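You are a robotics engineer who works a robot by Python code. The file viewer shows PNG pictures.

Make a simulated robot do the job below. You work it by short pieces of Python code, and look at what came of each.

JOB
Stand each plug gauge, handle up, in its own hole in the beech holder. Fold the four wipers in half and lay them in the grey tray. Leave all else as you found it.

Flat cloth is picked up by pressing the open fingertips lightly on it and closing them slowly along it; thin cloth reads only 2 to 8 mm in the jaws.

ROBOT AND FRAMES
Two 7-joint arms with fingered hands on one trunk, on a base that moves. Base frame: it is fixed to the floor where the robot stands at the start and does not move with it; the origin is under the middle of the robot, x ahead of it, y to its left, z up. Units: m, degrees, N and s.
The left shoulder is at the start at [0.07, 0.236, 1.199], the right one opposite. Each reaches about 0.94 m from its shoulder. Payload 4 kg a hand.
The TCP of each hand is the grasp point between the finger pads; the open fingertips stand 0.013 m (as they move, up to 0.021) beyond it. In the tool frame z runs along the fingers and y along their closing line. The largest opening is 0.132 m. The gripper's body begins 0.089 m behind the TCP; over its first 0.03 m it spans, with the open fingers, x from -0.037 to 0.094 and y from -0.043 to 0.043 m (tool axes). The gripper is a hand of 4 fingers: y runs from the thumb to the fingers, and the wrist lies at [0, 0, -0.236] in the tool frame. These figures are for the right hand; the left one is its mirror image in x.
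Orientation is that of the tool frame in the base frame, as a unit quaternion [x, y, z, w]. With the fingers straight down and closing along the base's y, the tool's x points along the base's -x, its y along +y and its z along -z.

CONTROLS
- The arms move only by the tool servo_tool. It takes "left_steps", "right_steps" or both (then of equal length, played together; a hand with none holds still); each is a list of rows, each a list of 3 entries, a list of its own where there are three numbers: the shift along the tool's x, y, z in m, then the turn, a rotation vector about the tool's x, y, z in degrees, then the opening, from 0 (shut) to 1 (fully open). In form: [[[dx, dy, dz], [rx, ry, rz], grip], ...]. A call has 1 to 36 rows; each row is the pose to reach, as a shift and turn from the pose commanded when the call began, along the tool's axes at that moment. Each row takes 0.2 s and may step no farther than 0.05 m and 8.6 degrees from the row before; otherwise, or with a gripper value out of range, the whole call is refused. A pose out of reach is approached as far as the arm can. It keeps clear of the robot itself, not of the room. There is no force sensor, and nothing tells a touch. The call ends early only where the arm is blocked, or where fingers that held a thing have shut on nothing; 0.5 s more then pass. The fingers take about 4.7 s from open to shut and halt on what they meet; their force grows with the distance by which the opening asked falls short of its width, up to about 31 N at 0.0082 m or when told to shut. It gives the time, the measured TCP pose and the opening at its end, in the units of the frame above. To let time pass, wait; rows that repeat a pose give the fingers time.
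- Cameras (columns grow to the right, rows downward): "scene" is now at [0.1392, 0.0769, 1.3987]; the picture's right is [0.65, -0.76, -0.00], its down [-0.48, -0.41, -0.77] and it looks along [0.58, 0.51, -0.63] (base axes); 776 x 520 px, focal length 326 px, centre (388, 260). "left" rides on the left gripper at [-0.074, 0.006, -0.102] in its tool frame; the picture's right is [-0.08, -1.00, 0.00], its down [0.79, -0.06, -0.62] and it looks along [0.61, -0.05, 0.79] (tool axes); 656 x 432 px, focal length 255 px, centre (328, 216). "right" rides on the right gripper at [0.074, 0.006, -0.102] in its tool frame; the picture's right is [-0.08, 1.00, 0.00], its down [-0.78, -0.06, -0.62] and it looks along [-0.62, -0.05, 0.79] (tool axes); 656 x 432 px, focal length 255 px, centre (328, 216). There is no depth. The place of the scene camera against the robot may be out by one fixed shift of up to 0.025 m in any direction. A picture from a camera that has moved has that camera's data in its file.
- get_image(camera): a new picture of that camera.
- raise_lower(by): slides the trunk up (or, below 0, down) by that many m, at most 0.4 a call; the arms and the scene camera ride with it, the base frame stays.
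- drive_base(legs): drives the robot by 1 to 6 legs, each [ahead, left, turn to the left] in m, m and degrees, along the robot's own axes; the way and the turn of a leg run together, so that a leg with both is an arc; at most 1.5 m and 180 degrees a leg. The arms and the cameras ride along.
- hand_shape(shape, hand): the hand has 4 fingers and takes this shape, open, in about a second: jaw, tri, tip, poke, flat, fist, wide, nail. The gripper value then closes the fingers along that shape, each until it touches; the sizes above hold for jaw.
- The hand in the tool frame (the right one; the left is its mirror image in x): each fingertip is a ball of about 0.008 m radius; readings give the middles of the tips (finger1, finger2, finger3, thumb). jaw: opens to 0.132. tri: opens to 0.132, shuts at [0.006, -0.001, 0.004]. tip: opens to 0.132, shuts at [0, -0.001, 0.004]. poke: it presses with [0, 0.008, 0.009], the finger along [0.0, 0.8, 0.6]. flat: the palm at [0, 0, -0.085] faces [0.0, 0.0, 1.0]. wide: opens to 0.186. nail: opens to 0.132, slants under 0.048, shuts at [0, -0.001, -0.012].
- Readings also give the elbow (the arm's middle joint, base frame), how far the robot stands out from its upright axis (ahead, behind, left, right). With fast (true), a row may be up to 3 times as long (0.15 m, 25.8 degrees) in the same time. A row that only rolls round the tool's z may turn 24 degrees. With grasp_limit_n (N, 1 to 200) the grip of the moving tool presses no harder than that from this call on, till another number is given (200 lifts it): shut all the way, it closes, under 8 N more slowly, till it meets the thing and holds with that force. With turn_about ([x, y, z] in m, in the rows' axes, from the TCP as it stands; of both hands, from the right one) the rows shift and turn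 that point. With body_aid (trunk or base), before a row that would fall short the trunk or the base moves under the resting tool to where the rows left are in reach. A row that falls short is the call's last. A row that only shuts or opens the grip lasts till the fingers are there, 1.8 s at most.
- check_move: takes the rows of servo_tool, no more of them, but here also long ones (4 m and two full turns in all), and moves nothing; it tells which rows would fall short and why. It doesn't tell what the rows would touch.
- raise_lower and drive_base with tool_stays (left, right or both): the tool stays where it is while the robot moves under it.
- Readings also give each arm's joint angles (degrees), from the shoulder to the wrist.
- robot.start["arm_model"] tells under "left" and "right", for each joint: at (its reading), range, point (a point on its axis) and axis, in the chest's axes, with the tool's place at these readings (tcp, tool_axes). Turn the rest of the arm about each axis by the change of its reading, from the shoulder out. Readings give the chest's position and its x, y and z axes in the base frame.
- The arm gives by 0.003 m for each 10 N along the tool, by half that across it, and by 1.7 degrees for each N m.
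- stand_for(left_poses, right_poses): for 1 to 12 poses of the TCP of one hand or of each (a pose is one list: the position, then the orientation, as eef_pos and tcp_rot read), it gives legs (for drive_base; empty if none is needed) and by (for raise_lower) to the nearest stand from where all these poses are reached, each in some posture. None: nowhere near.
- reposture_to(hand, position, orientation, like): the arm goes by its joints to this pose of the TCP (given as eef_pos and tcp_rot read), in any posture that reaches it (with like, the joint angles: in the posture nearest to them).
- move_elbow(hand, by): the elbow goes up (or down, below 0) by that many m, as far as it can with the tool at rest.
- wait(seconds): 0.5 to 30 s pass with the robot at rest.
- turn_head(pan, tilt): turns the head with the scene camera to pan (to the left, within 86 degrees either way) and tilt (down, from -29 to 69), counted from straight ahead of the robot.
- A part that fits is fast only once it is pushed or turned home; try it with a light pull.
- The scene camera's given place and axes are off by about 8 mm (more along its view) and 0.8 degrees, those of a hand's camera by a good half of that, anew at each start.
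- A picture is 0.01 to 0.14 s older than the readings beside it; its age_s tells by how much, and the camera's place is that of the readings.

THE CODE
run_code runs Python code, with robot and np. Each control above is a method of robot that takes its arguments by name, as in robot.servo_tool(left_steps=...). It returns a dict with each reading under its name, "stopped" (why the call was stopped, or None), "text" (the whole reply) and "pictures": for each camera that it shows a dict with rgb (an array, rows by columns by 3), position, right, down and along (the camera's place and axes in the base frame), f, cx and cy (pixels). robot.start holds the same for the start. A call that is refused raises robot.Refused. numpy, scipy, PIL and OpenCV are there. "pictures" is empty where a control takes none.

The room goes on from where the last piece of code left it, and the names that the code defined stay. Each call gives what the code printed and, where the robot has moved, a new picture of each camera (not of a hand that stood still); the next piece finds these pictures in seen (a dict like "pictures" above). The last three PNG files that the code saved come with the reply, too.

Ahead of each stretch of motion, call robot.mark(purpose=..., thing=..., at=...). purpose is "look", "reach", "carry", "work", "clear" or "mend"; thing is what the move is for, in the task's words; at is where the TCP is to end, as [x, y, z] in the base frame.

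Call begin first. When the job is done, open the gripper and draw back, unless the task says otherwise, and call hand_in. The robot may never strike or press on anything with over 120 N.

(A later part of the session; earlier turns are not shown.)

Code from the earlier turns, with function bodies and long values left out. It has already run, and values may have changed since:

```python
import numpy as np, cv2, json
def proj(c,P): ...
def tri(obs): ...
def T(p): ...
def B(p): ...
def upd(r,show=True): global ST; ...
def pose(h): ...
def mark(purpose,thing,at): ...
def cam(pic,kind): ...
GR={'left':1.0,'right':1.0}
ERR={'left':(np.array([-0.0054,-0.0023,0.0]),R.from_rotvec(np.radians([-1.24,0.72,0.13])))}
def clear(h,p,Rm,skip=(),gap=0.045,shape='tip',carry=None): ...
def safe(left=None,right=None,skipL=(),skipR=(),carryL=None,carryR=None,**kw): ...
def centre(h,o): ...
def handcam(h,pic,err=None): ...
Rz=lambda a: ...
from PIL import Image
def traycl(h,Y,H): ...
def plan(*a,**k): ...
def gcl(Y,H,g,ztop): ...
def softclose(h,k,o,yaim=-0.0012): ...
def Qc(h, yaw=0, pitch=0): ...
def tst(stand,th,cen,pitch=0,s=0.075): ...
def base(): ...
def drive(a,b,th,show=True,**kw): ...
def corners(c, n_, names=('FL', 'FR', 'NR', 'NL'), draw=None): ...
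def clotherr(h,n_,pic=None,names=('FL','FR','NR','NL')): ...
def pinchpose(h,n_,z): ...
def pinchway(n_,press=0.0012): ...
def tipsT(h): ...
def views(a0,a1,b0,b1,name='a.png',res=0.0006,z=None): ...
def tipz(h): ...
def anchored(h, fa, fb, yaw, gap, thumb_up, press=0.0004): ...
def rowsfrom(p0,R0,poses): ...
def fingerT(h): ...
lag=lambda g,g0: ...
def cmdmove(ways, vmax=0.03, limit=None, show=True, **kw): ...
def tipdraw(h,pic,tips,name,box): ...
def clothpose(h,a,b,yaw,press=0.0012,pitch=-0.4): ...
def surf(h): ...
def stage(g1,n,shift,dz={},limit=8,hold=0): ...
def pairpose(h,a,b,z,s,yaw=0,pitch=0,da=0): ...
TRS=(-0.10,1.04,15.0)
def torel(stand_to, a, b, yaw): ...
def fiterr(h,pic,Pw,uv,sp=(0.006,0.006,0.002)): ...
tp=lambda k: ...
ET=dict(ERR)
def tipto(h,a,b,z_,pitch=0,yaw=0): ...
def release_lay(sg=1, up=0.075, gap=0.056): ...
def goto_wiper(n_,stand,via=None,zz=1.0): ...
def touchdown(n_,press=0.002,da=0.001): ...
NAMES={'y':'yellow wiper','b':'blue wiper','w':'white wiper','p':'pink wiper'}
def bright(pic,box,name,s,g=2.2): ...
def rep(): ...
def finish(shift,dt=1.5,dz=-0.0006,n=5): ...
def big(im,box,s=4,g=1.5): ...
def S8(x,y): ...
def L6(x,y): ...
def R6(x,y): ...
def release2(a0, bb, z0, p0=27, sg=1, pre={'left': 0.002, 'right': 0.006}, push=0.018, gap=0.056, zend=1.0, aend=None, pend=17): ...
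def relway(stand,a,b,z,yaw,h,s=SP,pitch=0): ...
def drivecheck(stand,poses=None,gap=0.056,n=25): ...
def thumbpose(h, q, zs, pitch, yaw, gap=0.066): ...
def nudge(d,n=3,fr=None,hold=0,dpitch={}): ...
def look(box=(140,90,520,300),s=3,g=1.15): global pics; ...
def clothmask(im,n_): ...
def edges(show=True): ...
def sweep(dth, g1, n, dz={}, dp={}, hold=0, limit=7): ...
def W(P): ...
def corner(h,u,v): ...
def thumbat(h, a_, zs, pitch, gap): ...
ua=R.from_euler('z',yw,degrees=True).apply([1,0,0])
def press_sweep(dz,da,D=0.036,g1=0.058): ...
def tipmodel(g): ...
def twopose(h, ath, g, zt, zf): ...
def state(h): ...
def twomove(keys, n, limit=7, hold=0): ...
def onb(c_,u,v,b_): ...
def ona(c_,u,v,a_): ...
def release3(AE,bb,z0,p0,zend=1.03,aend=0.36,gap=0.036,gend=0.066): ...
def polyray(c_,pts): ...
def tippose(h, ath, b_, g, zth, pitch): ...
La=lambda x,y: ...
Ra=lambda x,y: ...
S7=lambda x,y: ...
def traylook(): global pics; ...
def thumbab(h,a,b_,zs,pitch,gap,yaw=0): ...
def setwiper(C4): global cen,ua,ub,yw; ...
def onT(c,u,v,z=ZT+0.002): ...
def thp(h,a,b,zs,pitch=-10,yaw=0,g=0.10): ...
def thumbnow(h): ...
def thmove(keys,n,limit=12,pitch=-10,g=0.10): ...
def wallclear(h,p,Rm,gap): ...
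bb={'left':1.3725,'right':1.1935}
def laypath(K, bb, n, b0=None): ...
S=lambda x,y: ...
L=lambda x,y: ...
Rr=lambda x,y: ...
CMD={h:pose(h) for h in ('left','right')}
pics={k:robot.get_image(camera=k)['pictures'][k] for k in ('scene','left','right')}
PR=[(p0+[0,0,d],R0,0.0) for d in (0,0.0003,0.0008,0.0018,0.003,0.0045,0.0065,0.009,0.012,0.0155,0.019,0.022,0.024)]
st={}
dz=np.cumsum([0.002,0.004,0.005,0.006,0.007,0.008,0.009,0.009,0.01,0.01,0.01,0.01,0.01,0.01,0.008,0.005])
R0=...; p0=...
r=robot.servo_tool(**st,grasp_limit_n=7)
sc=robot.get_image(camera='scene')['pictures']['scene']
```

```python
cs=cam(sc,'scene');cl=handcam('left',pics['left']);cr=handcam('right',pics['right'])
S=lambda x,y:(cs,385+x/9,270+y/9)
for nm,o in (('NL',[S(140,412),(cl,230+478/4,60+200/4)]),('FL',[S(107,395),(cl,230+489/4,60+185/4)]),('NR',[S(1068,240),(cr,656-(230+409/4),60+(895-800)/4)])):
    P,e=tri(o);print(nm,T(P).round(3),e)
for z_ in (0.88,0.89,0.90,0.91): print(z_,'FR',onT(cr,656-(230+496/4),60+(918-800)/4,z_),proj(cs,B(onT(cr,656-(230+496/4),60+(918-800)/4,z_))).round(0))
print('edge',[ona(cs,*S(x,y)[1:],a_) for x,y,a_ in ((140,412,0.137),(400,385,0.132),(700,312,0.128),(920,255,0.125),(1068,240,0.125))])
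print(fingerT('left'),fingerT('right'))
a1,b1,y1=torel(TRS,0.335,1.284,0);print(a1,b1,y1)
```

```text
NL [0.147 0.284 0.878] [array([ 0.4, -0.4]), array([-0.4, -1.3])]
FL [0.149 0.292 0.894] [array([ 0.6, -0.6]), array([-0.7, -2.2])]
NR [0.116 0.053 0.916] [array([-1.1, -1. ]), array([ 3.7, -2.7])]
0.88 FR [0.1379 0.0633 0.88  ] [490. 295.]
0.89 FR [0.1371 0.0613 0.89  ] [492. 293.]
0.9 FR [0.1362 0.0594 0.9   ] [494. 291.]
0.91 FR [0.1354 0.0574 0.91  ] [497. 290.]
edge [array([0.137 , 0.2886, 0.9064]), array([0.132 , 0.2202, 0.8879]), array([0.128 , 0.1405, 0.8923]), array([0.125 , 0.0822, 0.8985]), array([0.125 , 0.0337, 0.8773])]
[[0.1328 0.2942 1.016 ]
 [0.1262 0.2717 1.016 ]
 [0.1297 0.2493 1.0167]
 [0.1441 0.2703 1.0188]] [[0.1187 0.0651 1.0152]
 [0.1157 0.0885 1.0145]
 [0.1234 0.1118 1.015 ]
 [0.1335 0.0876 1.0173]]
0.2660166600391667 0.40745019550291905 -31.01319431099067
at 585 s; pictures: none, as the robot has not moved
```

```python
a1,b1,y1=torel(TRS,0.345,1.284,0)
ways={}
for h in ('left','right'):
    w1=pairpose(h,0.175,0.25,1.075,0.0915,-12);w2=pairpose(h,a1,b1,1.112,0.093,y1)
    ways[h]=[(w1[0],w1[1],0.0),(w2[0],w2[1],0.0)]
print(safe(vmax=0.02,**ways))
drivecheck(TRS,{h:ways[h][-1][:2] for h in ways},gap=0.0)
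st,paths=plan(vmax=0.02,**ways);print(np.linalg.norm((paths['left'][:,:3]+ERR['left'][0])-(paths['right'][:,:3]+ERR['right'][0]),axis=1).round(4))
```

```text
rows 17 every row is in reach {'left': {}, 'right': {}} hands 92.0
True
{'left': {}, 'right': {'card': 59}} base a max -0.098
[0.1835 0.1832 0.1831 0.183  0.1831 0.183  0.1827 0.1822 0.182  0.182  0.1821 0.1825 0.183  0.1837 0.1847 0.1856 0.186 ]
at 589 s; pictures: scene
```

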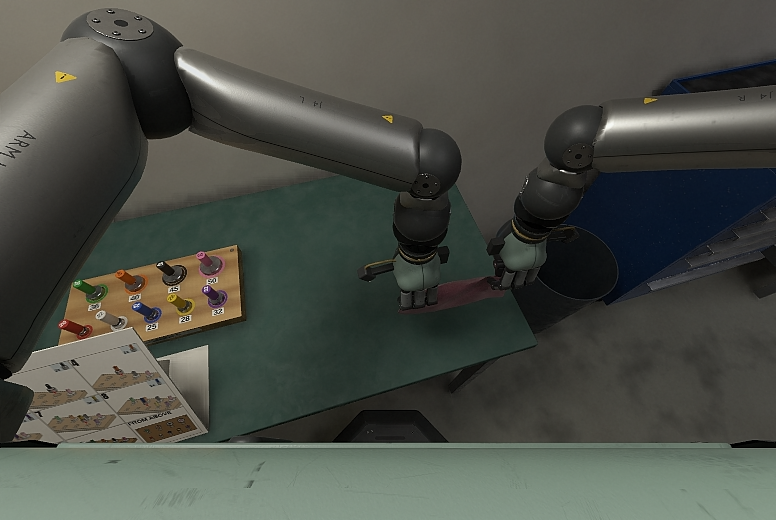

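```python
for h in ('left','right'):
    w1=pairpose(h,0.175,0.25,1.075,0.091,-12);w2=pairpose(h,a1,b1,1.115,0.092,y1)
    ways[h]=[(w1[0],w1[1],0.0),(w2[0],w2[1],0.0)]
mark('carry',NAMES['p'],np.array([0.345,1.374,1.115]))
r=cmdmove(ways,vmax=0.02,limit=7,show=False);print(r['stopped'],[ST[h+'_finger_gap'] for h in ('left','right')])
look((230,60,430,260),3,1.5)
def pinkfrac(im):
    f=im[225:300,305:355].astype(float);return ((f[...,0]>1.25*f[...,1])&(f[...,0]>50)).mean()
print([pinkfrac(pics[h]['rgb']) for h in pics])
if all(pinkfrac(pics[h]['rgb'])>0.25 for h in pics) and r['stopped'] is None:
    r=drive(*TRS);CMD={h:pose(h) for h in ('left','right')};EPK=dict(ERR);ERR.update(ET);OFF={h:np.zeros(3) for h in CMD}
    traylook();print(fingerT('left'),fingerT('right'))
```

```text
None [0.0038, 0.0018]
[np.float64(0.5098666666666667), np.float64(0.6488)]
t 598.7 stopped None base [-0.1     1.0364] 14.79 chest z 1.4499
  left [0.3475 1.3734 1.1159] yaw,tilts [-90.5  -0.7   1.7] gap 0.0038 elbow [0.134 1.533 1.533] [109.3, 36.2, -121.0, 105.9, -68.1, 7.9, -38.2]
  right [0.3426 1.182  1.1175] yaw,tilts [90.   0.8  0.1] gap 0.001 elbow [0.357 0.911 1.524] [104.1, 5.4, -110.4, 98.3, -68.9, 11.6, 17.5]
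[[0.3428 1.3901 1.1096]
 [0.3372 1.3674 1.109 ]
 [0.3415 1.3451 1.1095]
 [0.355  1.3667 1.1125]] [[0.339  1.168  1.1128]
 [0.3325 1.1918 1.1103]
 [0.3394 1.2149 1.1115]
 [0.3511 1.1917 1.1131]]
at 599 s; pictures: scene, right, left, a.png, b.png
```

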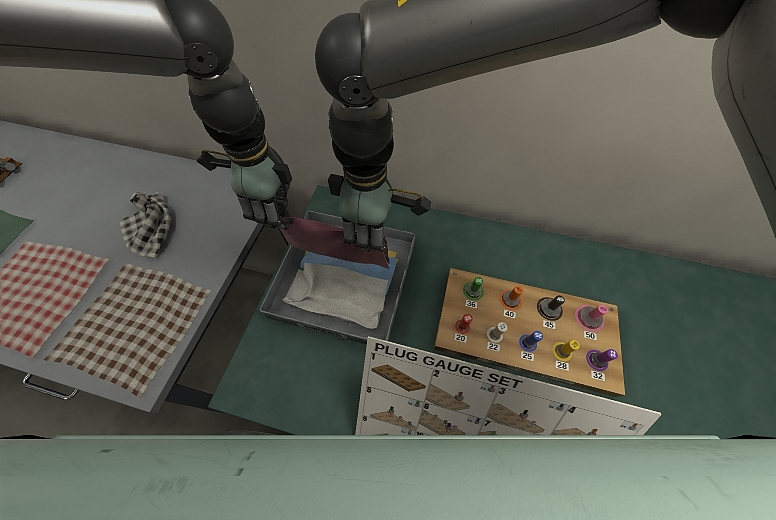

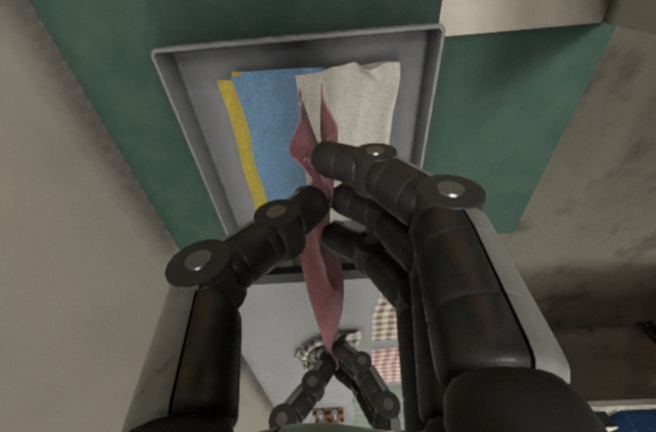

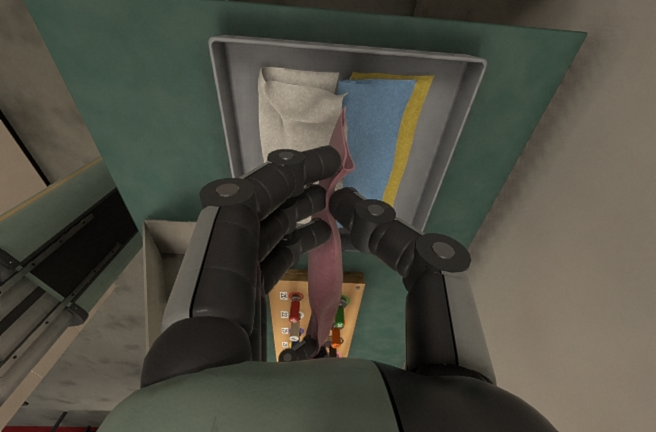

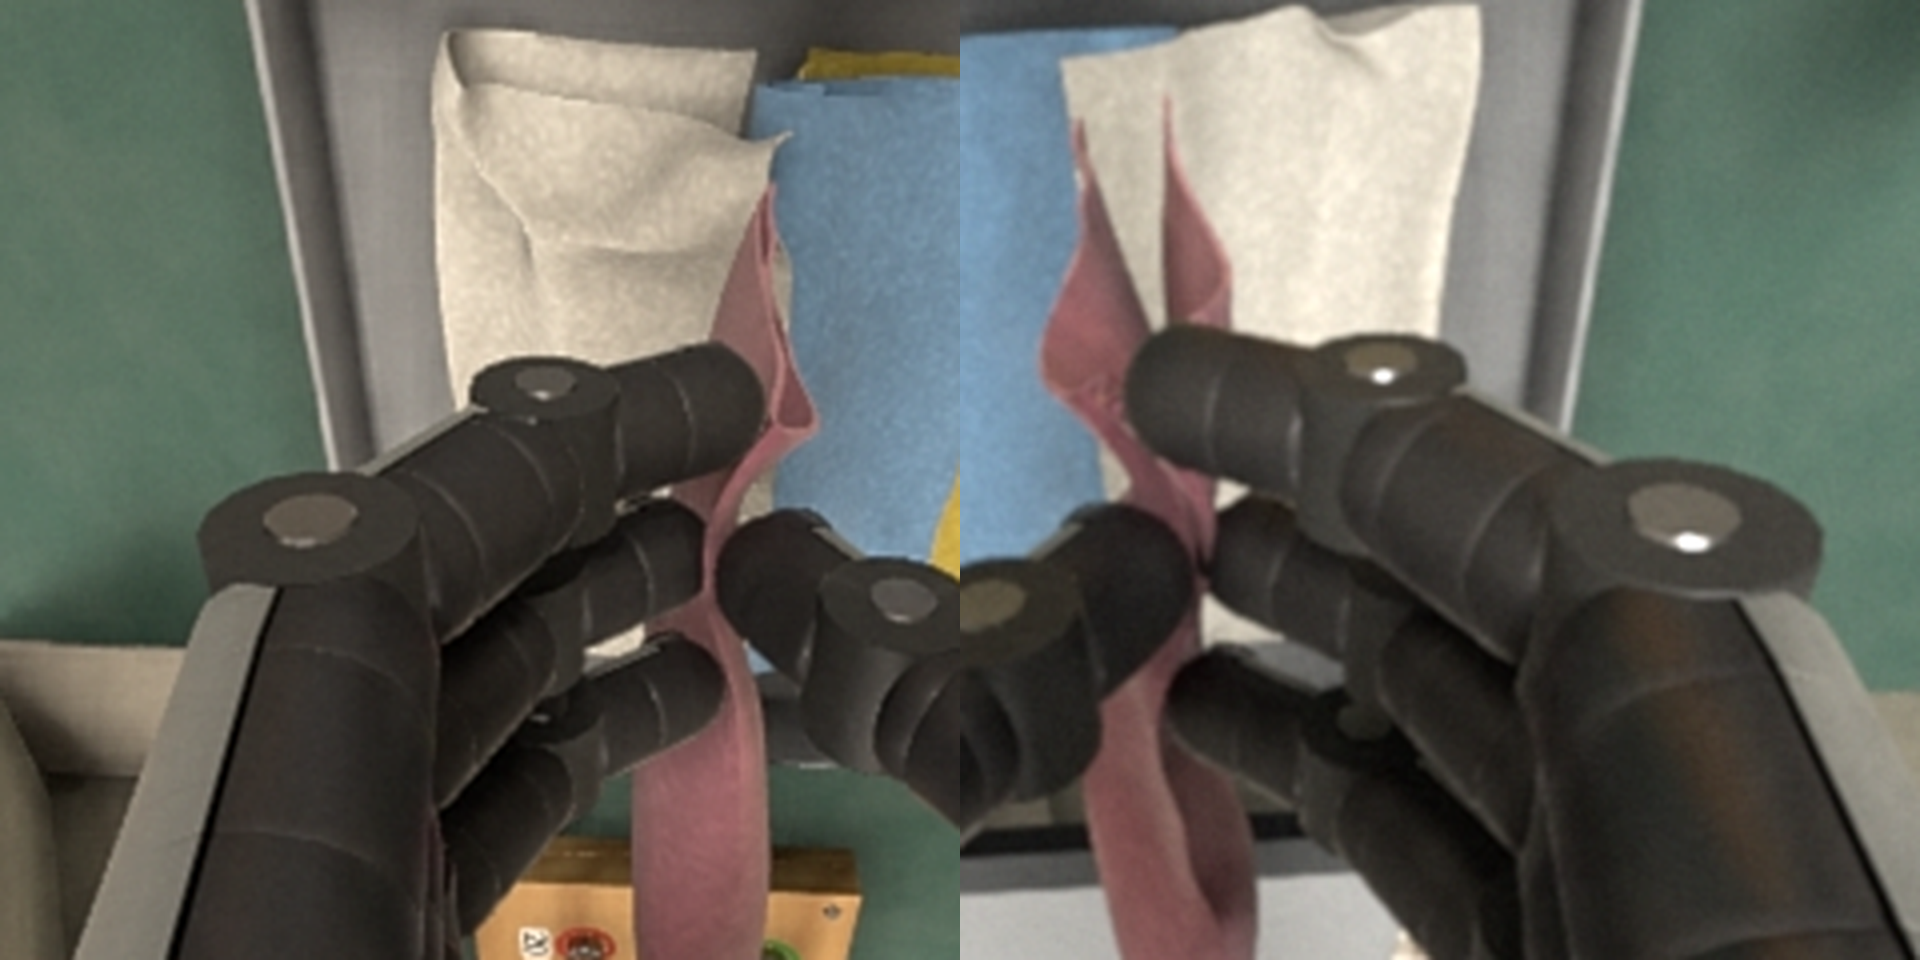

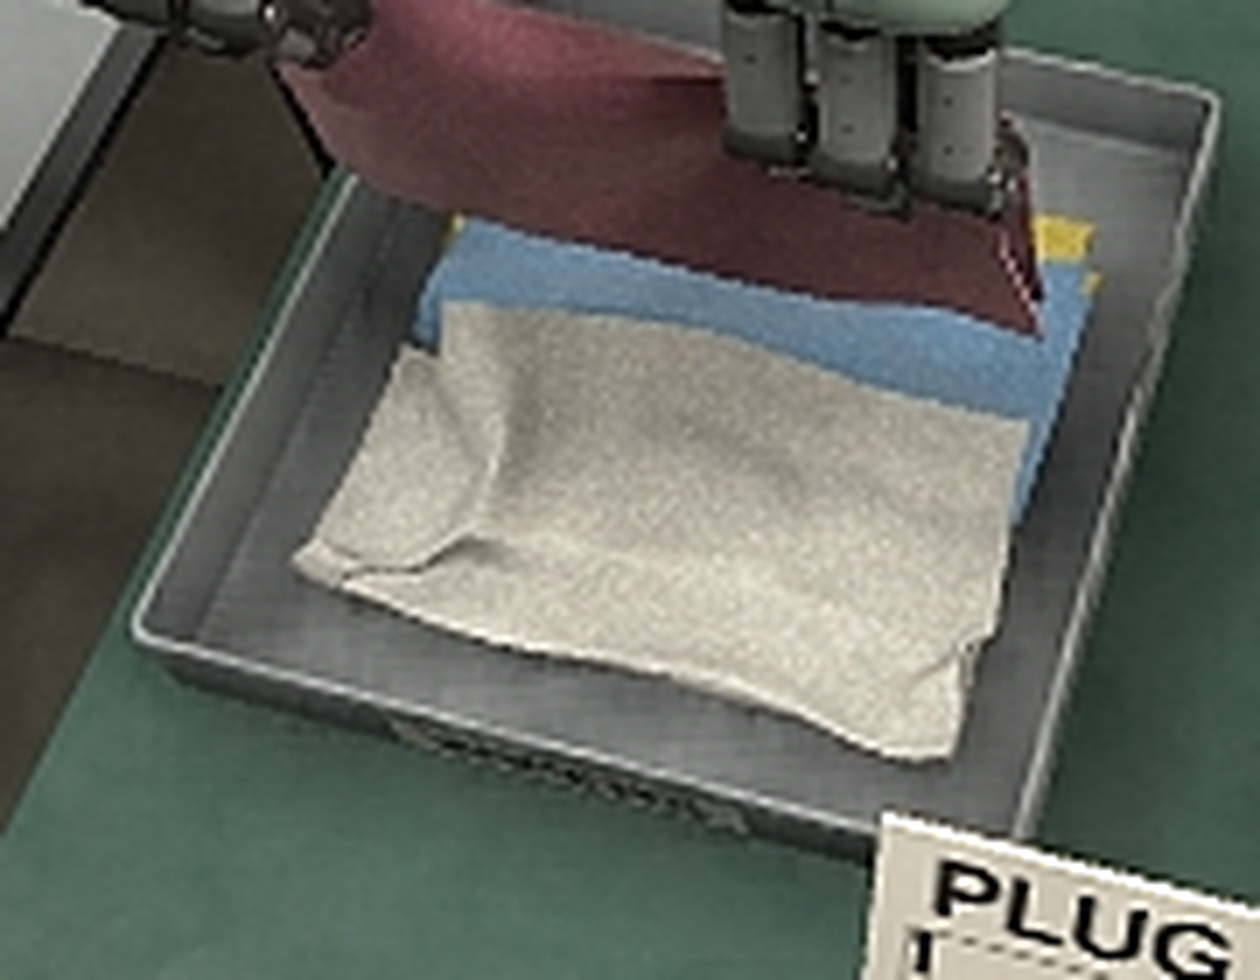

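```python
cs=cam(pics['scene'],'scene');cl=handcam('left',pics['left']);cr=handcam('right',pics['right'])
S=lambda x,y:(cs,240+x/7,220+y/7);L=lambda x,y:(cl,150+x/4,60+y/4);Rr=lambda x,y:(cr,270+(x-960)/4,60+y/4)
for nm,o in (('NR',[S(1037,336),Rr(1168,95)]),('FR',[S(1043,297),Rr(1078,118)]),('NL',[S(343,175),L(768,192)]),('FL',[S(343,175),L(773,183)])):
    P,e=tri(o);print(nm,T(P).round(3),e)
print('edge',[ona(cs,*S(x,y)[1:],a_) for x,y,a_ in ((345,175,0.357),(500,220,0.345),(700,275,0.34),(900,305,0.34),(1037,336,0.342))])
Image.fromarray(big(pics['scene']['rgb'],(270,195,410,280),10,2.2)).save('b.png')
for pit in (-15,-8,0,8):
    for a_ in (0.46,0.468,0.476):
        p,Rm=tipto('right',a_,bb['right'],0.890,pit);print(pit,a_,[wallclear('right',p,Rm,g)[1] for g in (0,0.018)])
for nm,o in (('blue FL',[S(462,213),(cl,415,81)]),('blue FR',[S(1085,265),(cr,240,73)]),('white FL',[S(443,303),L(792,132)]),('white FR',[S(1027,425),Rr(1061,60)])):
    P,e=tri(o);print(nm,T(P).round(3),e)
```

```text
NR [0.341 1.157 1.011] [array([0.2, 0.1]), array([0. , 0.6])]
FR [0.358 1.16  1.003] [array([-0.1, -0. ]), array([-0. , -0.3])]
NL [0.354 1.388 0.991] [array([ 0.7, -0.6]), array([-1.9, -1.6])]
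FL [0.355 1.39  0.988] [array([ 0.7, -0.6]), array([-1.8, -1.5])]
edge [array([0.357 , 1.394 , 0.9805]), array([0.345 , 1.3316, 0.9974]), array([0.34  , 1.2633, 1.0016]), array([0.34  , 1.1989, 1.0121]), array([0.342 , 1.1573, 1.0088])]
-15 0.46 [np.float64(-2.2), np.float64(-5.8)]
-15 0.468 [np.float64(-8.0), np.float64(-9.0)]
-15 0.476 [np.float64(-8.0), np.float64(-7.9)]
-8 0.46 [np.float64(3.1), np.float64(-2.5)]
-8 0.468 [np.float64(-3.3), np.float64(-5.1)]
-8 0.476 [np.float64(-4.3), np.float64(-7.2)]
0 0.46 [np.float64(8.3), np.float64(3.8)]
0 0.468 [np.float64(2.6), np.float64(0.7)]
0 0.476 [np.float64(0.7), np.float64(-5.8)]
8 0.46 [np.float64(14.0), np.float64(10.3)]
8 0.468 [np.float64(8.4), np.float64(4.1)]
8 0.476 [np.float64(3.5), np.float64(-3.9)]
blue FL [0.434 1.402 0.863] [array([ 3.9, -5.8]), array([-13.2,  -7.1])]
blue FR [0.429 1.161 0.904] [array([1.2, 0.3]), array([0.9, 3.1])]
white FL [0.364 1.383 0.892] [array([ 0.9, -0.8]), array([-1.9, -1.6])]
white FR [0.372 1.168 0.883] [array([0.7, 0.2]), array([0.2, 1.7])]
at 599 s; pictures: b.png
```

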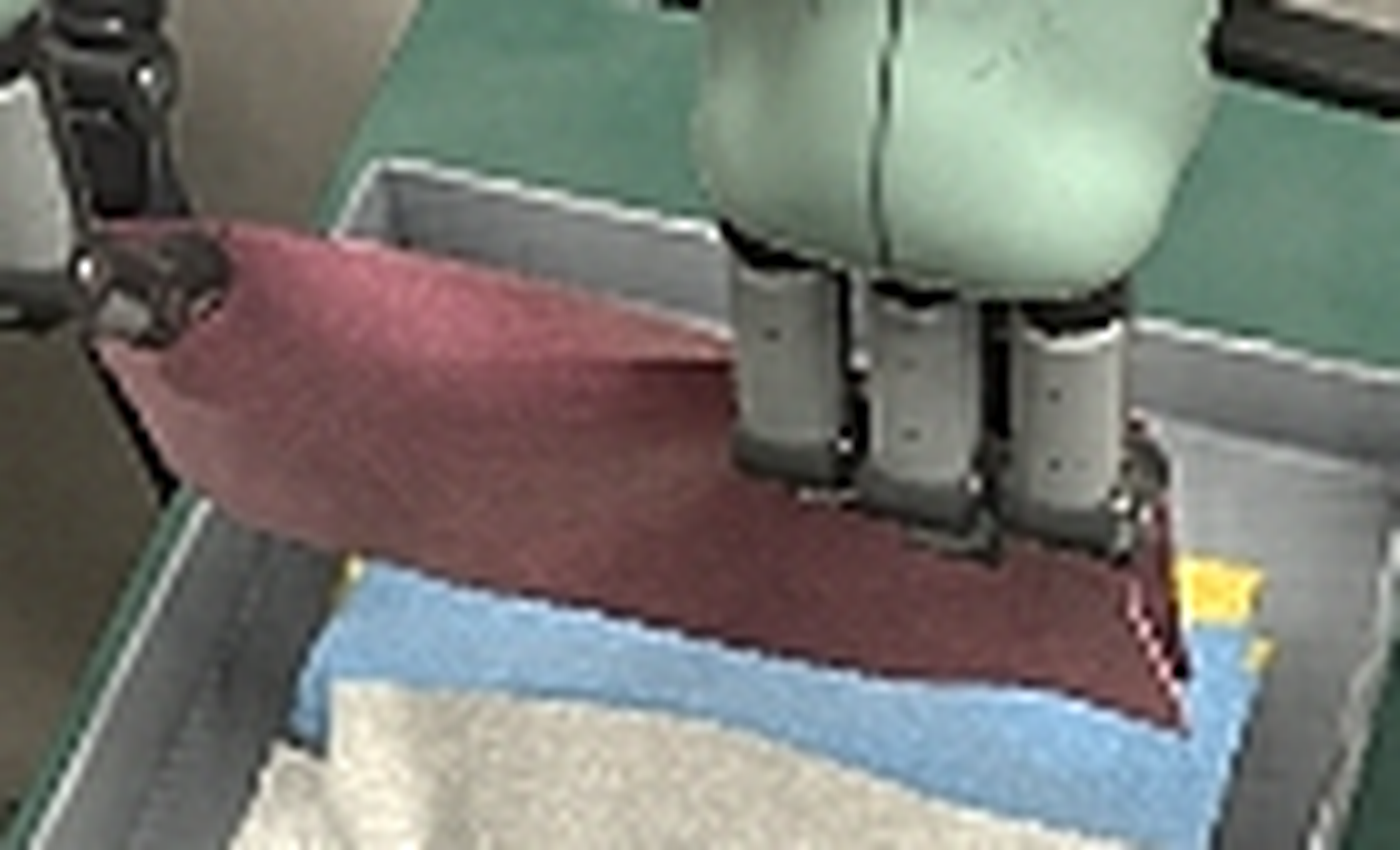

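```python
bb={'left':1.374,'right':1.196}
KL=np.array([[0,0,0,0],[4,0.329,1.062,0],[7,0.329,1.029,0],[9,0.342,1.013,0],[11,0.364,0.995,0],[14,0.398,0.966,1],[17,0.432,0.932,3],[20,0.457,0.903,5],[22,0.466,0.893,6]])
KRr=KL.copy();KRr[1:,2]-=[0.008,0.013,0.014,0.014,0.011,0.006,0.002,0]
st,PP=laypath({'left':KL,'right':KRr},bb,22)
print(robot.check_move(**st)['text'][:60],min(wallclear(h,*P[:2],0)[1] for h in PP for P in PP[h]))
for h in PP: CMD[h]=PP[h][-1][:2]
mark('carry',NAMES['p'],CMD['left'][0])
r=robot.servo_tool(**st,grasp_limit_n=7);upd(r,False);print(r['stopped']);rep();print([ST[h+'_finger_gap'] for h in ('left','right')])
look((60,60,460,290),3,1.5)
```

```text
every row is in reach
left fingertips at the last pose, as n 10.5
None
left [-0.1  1.8 -0.6] [ 0.07 -0.06 -0.14] [885.3 884.4 885.8 888.3] [[-0.0225, 0.0063, 0.0045], [0.0003, 0.0116, 0.0048], [0.0225, 0.0069, 0.0039], [0.0007, -0.0062, 0.0011]]
right [ 0.4  2.  -0.3] [ 0.07  0.05 -0.14] [886.2 883.6 885.7 886.7] [[0.0234, 0.0041, 0.0035], [-0.0004, 0.0097, 0.0055], [-0.0235, 0.0034, 0.0041], [-0.0002, -0.0081, 0.0026]]
[0.0038, 0.001]
at 608 s; pictures: scene, right, left, a.png
```

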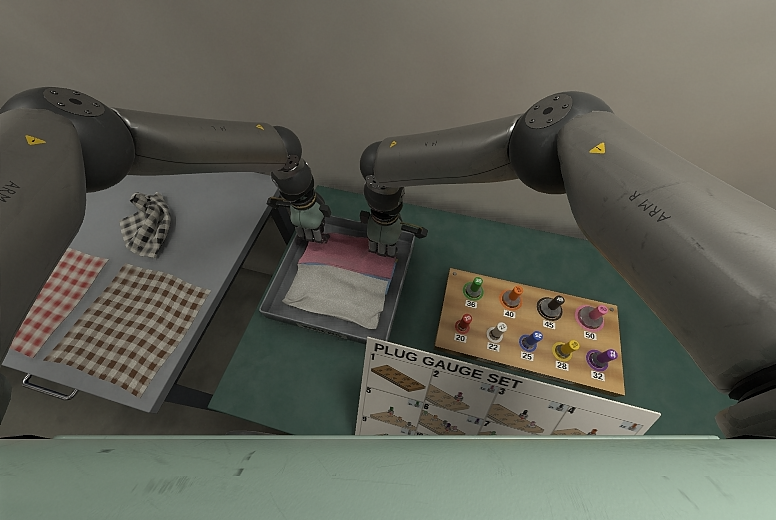

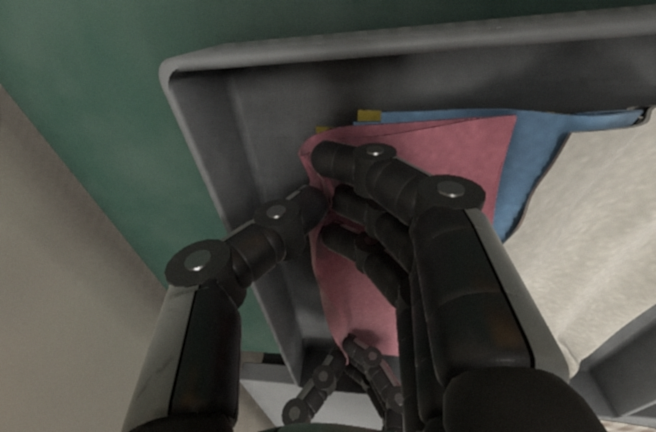

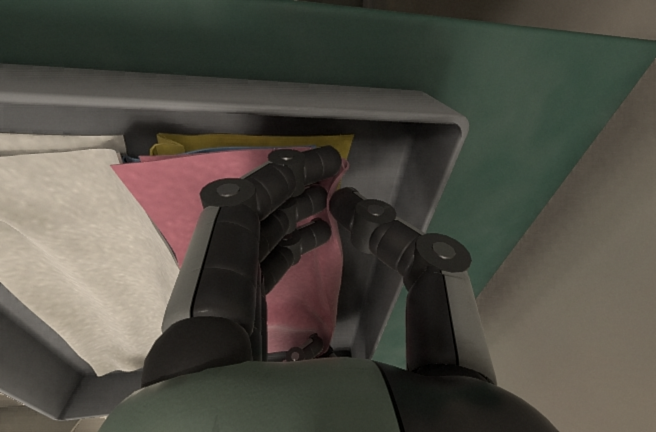

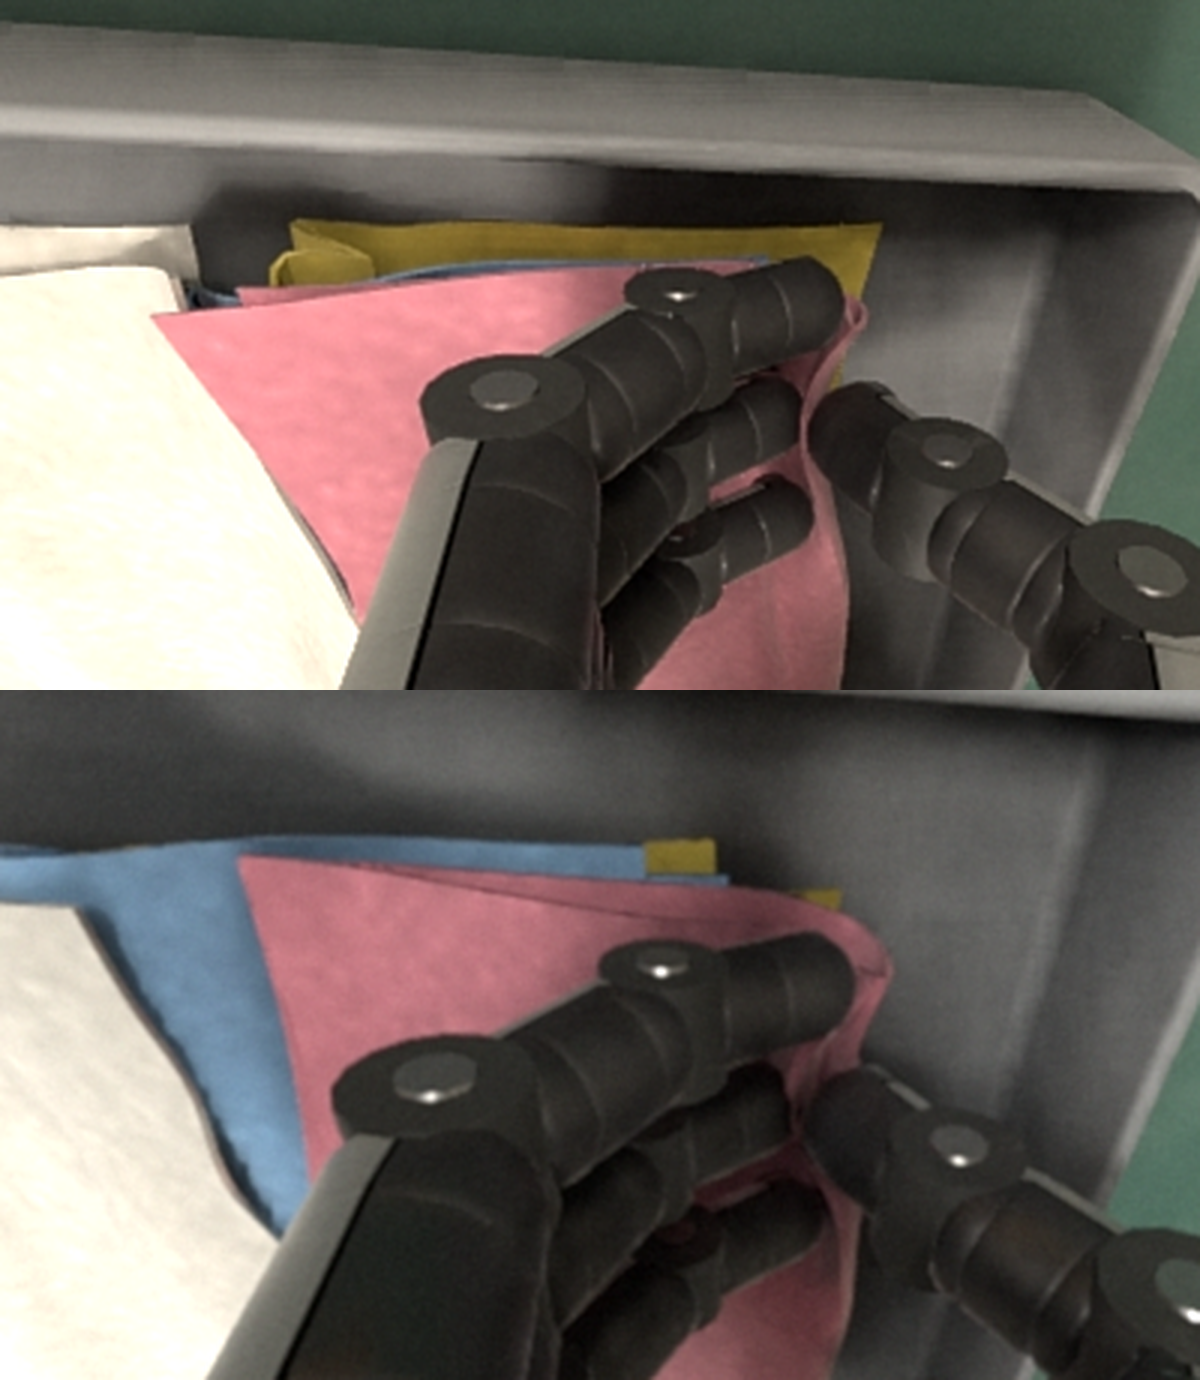

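```python
sc=robot.get_image(camera='scene')['pictures']['scene'];cs=cam(sc,'scene');cl=handcam('left',pics['left']);cr=handcam('right',pics['right'])
Image.fromarray(np.vstack([big(pics['left']['rgb'],(100,120,380,230),5,1.5),big(pics['right']['rgb'][:,::-1],(100,100,380,230),5,1.9)])).save('a.png')
Image.fromarray(big(sc['rgb'],(285,220,415,300),10,1.6)).save('b.png')
for z_ in (0.88,0.886,0.892): print(z_,'L top',onT(cl,110.5,165,z_),'L low',onT(cl,140,156,z_),'crest',onT(cl,348,165,z_),'R',onT(cr,516.5,115,z_),'crest',onT(cr,299,152,z_))
```

```text
0.88 L top [0.3553 1.3893 0.88  ] L low [0.3704 1.3945 0.88  ] crest [0.4745 1.3919 0.88  ] R [0.3862 1.164  0.88  ] crest [0.4796 1.1772 0.88  ]
0.886 L top [0.3596 1.3924 0.886 ] L low [0.374  1.3974 0.886 ] crest [0.4731 1.3949 0.886 ] R [0.3896 1.1621 0.886 ] crest [0.478  1.1746 0.886 ]
0.892 L top [0.3639 1.3956 0.892 ] L low [0.3776 1.4002 0.892 ] crest [0.4717 1.3979 0.892 ] R [0.3929 1.1601 0.892 ] crest [0.4765 1.1719 0.892 ]
at 608 s; pictures: a.png, b.png
```

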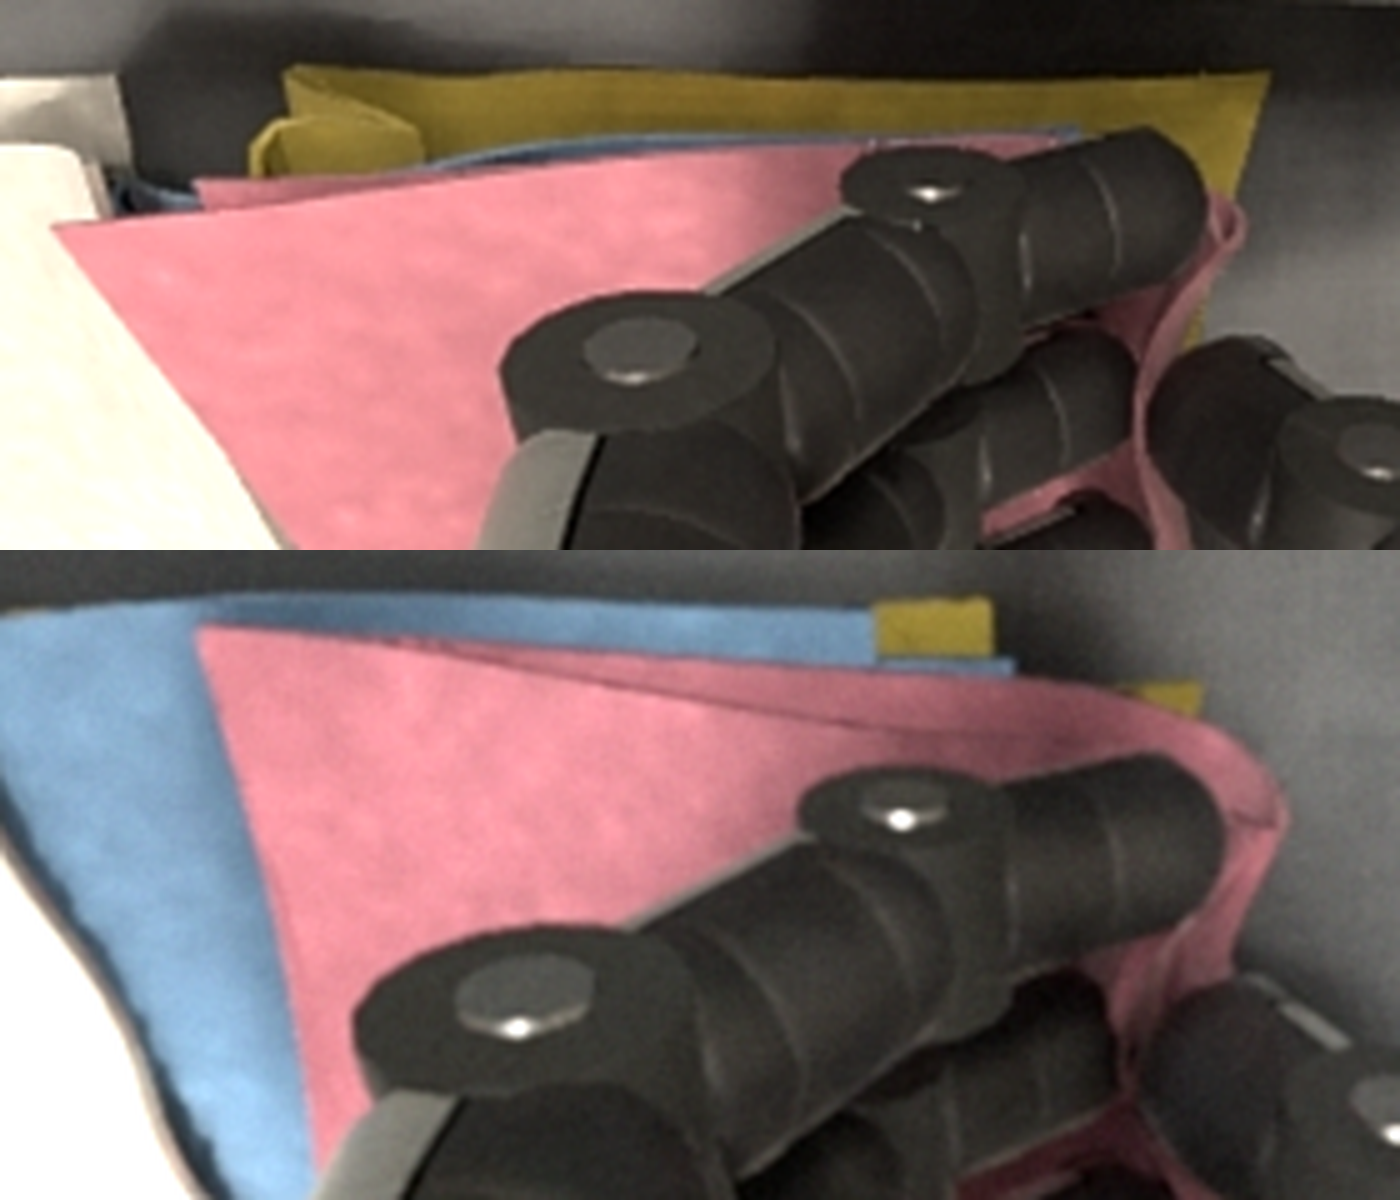

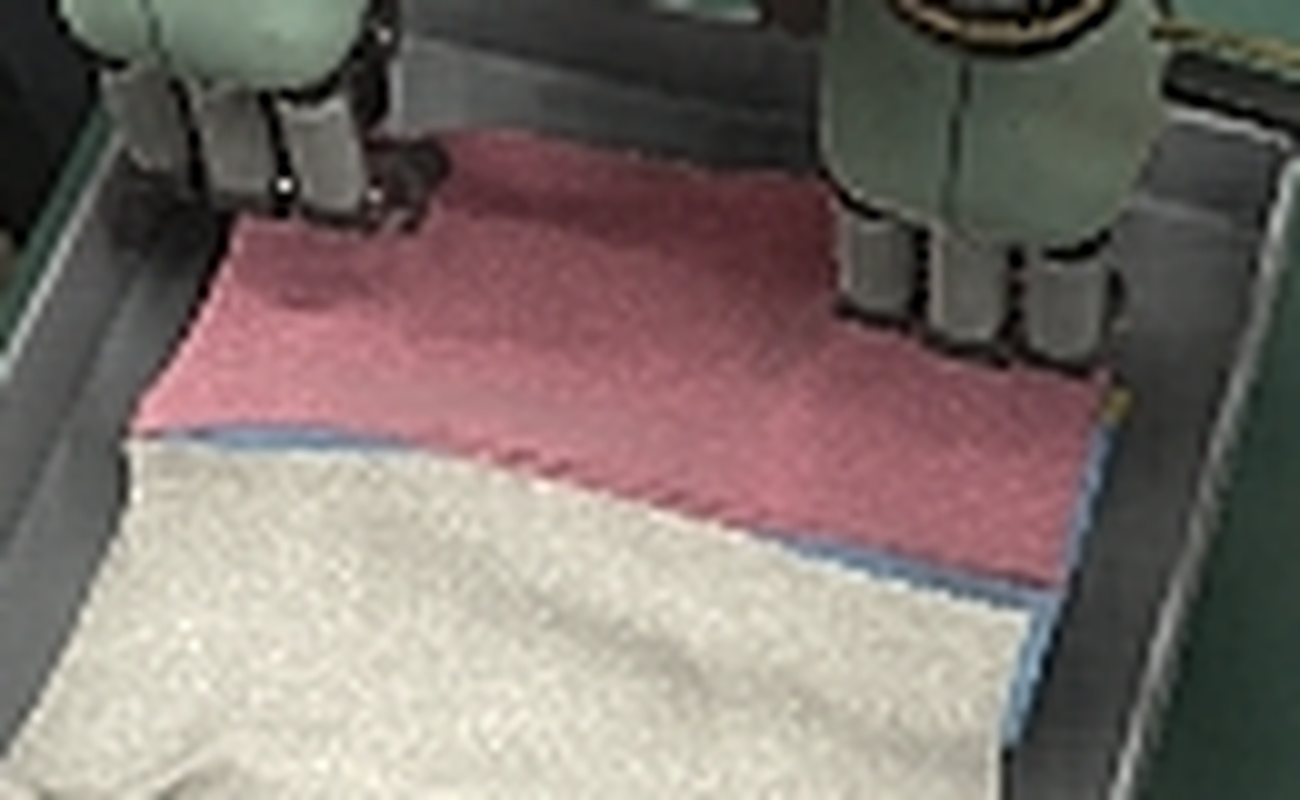

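```python
KR=[(0.464,0.8932,6,0.018),(0.463,0.894,6,0.018),(0.464,0.896,6,0.018),(0.467,0.900,7,0.018),(0.472,0.905,8,0.018),(0.475,0.914,8,0.024),(0.473,0.930,7,0.03),(0.464,0.955,5,0.04),(0.447,0.987,3,0.05),(0.424,1.022,1,0.06),(0.398,1.056,0,0.07),(0.373,1.086,0,0.08),(0.353,1.109,0,0.095),(0.339,1.123,0,0.11),(0.332,1.129,0,0.125),(0.33,1.13,0,0.132)]
st={};PP={}
for h in ('left','right'):
    PP[h]=[(*tipto(h,a_,bb[h],z_,pt),g/.132) for a_,z_,pt,g in KR];st[h+'_steps']=rowsfrom(*CMD[h],PP[h])
print([wallclear('right',p,Rm,g*.132)[1] for p,Rm,g in PP['right']][:8],min(clear('right',p,Rm,gap=g*.132,shape='jaw')['card'] for p,Rm,g in PP['right']))
assert 'every row is in reach' in robot.check_move(**st)['text']
for h in PP: CMD[h]=PP[h][-1][:2];GR[h]=PP[h][-1][2]
mark('clear',NAMES['p'],CMD['left'][0])
r=robot.servo_tool(**st,grasp_limit_n=12);upd(r,False);print(r['stopped']);rep();print([ST[h+'_finger_gap'] for h in ('left','right')])
pics={k:robot.get_image(camera=k)['pictures'][k] for k in ('scene','left','right')}
Image.fromarray(np.hstack([big(pics['left']['rgb'],(240,20,480,260),4,1.4),big(pics['right']['rgb'],(180,20,420,260),4,1.4)])).save('a.png')
Image.fromarray(big(pics['scene']['rgb'],(250,205,430,345),7,1.5)).save('b.png')
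```

```text
[np.float64(7.7), np.float64(8.9), np.float64(8.4), np.float64(7.9), np.float64(8.7), np.float64(6.6), np.float64(19.2), np.float64(43.7)] 0.08378241368043889
None
left [-0.3  3.  -0.6] [-0.05 -0.11  0.05] [1121.3 1120.9 1121.  1122.3] [[-0.0227, 0.0438, 0.0059], [0.0005, 0.0442, 0.0063], [0.0225, 0.0443, 0.0062], [-0.0001, -0.0432, 0.0034]]
right [ 0.2  2.5 -0.5] [-0.02 -0.1  -0.21] [1121.7 1121.5 1120.8 1121.2] [[0.0232, 0.04, 0.005], [0.0003, 0.0409, 0.0052], [-0.0229, 0.0412, 0.0059], [-0.0002, -0.0421, 0.004]]
[0.0704, 0.0654]
at 612 s; pictures: scene, right, left, a.png, b.png
```

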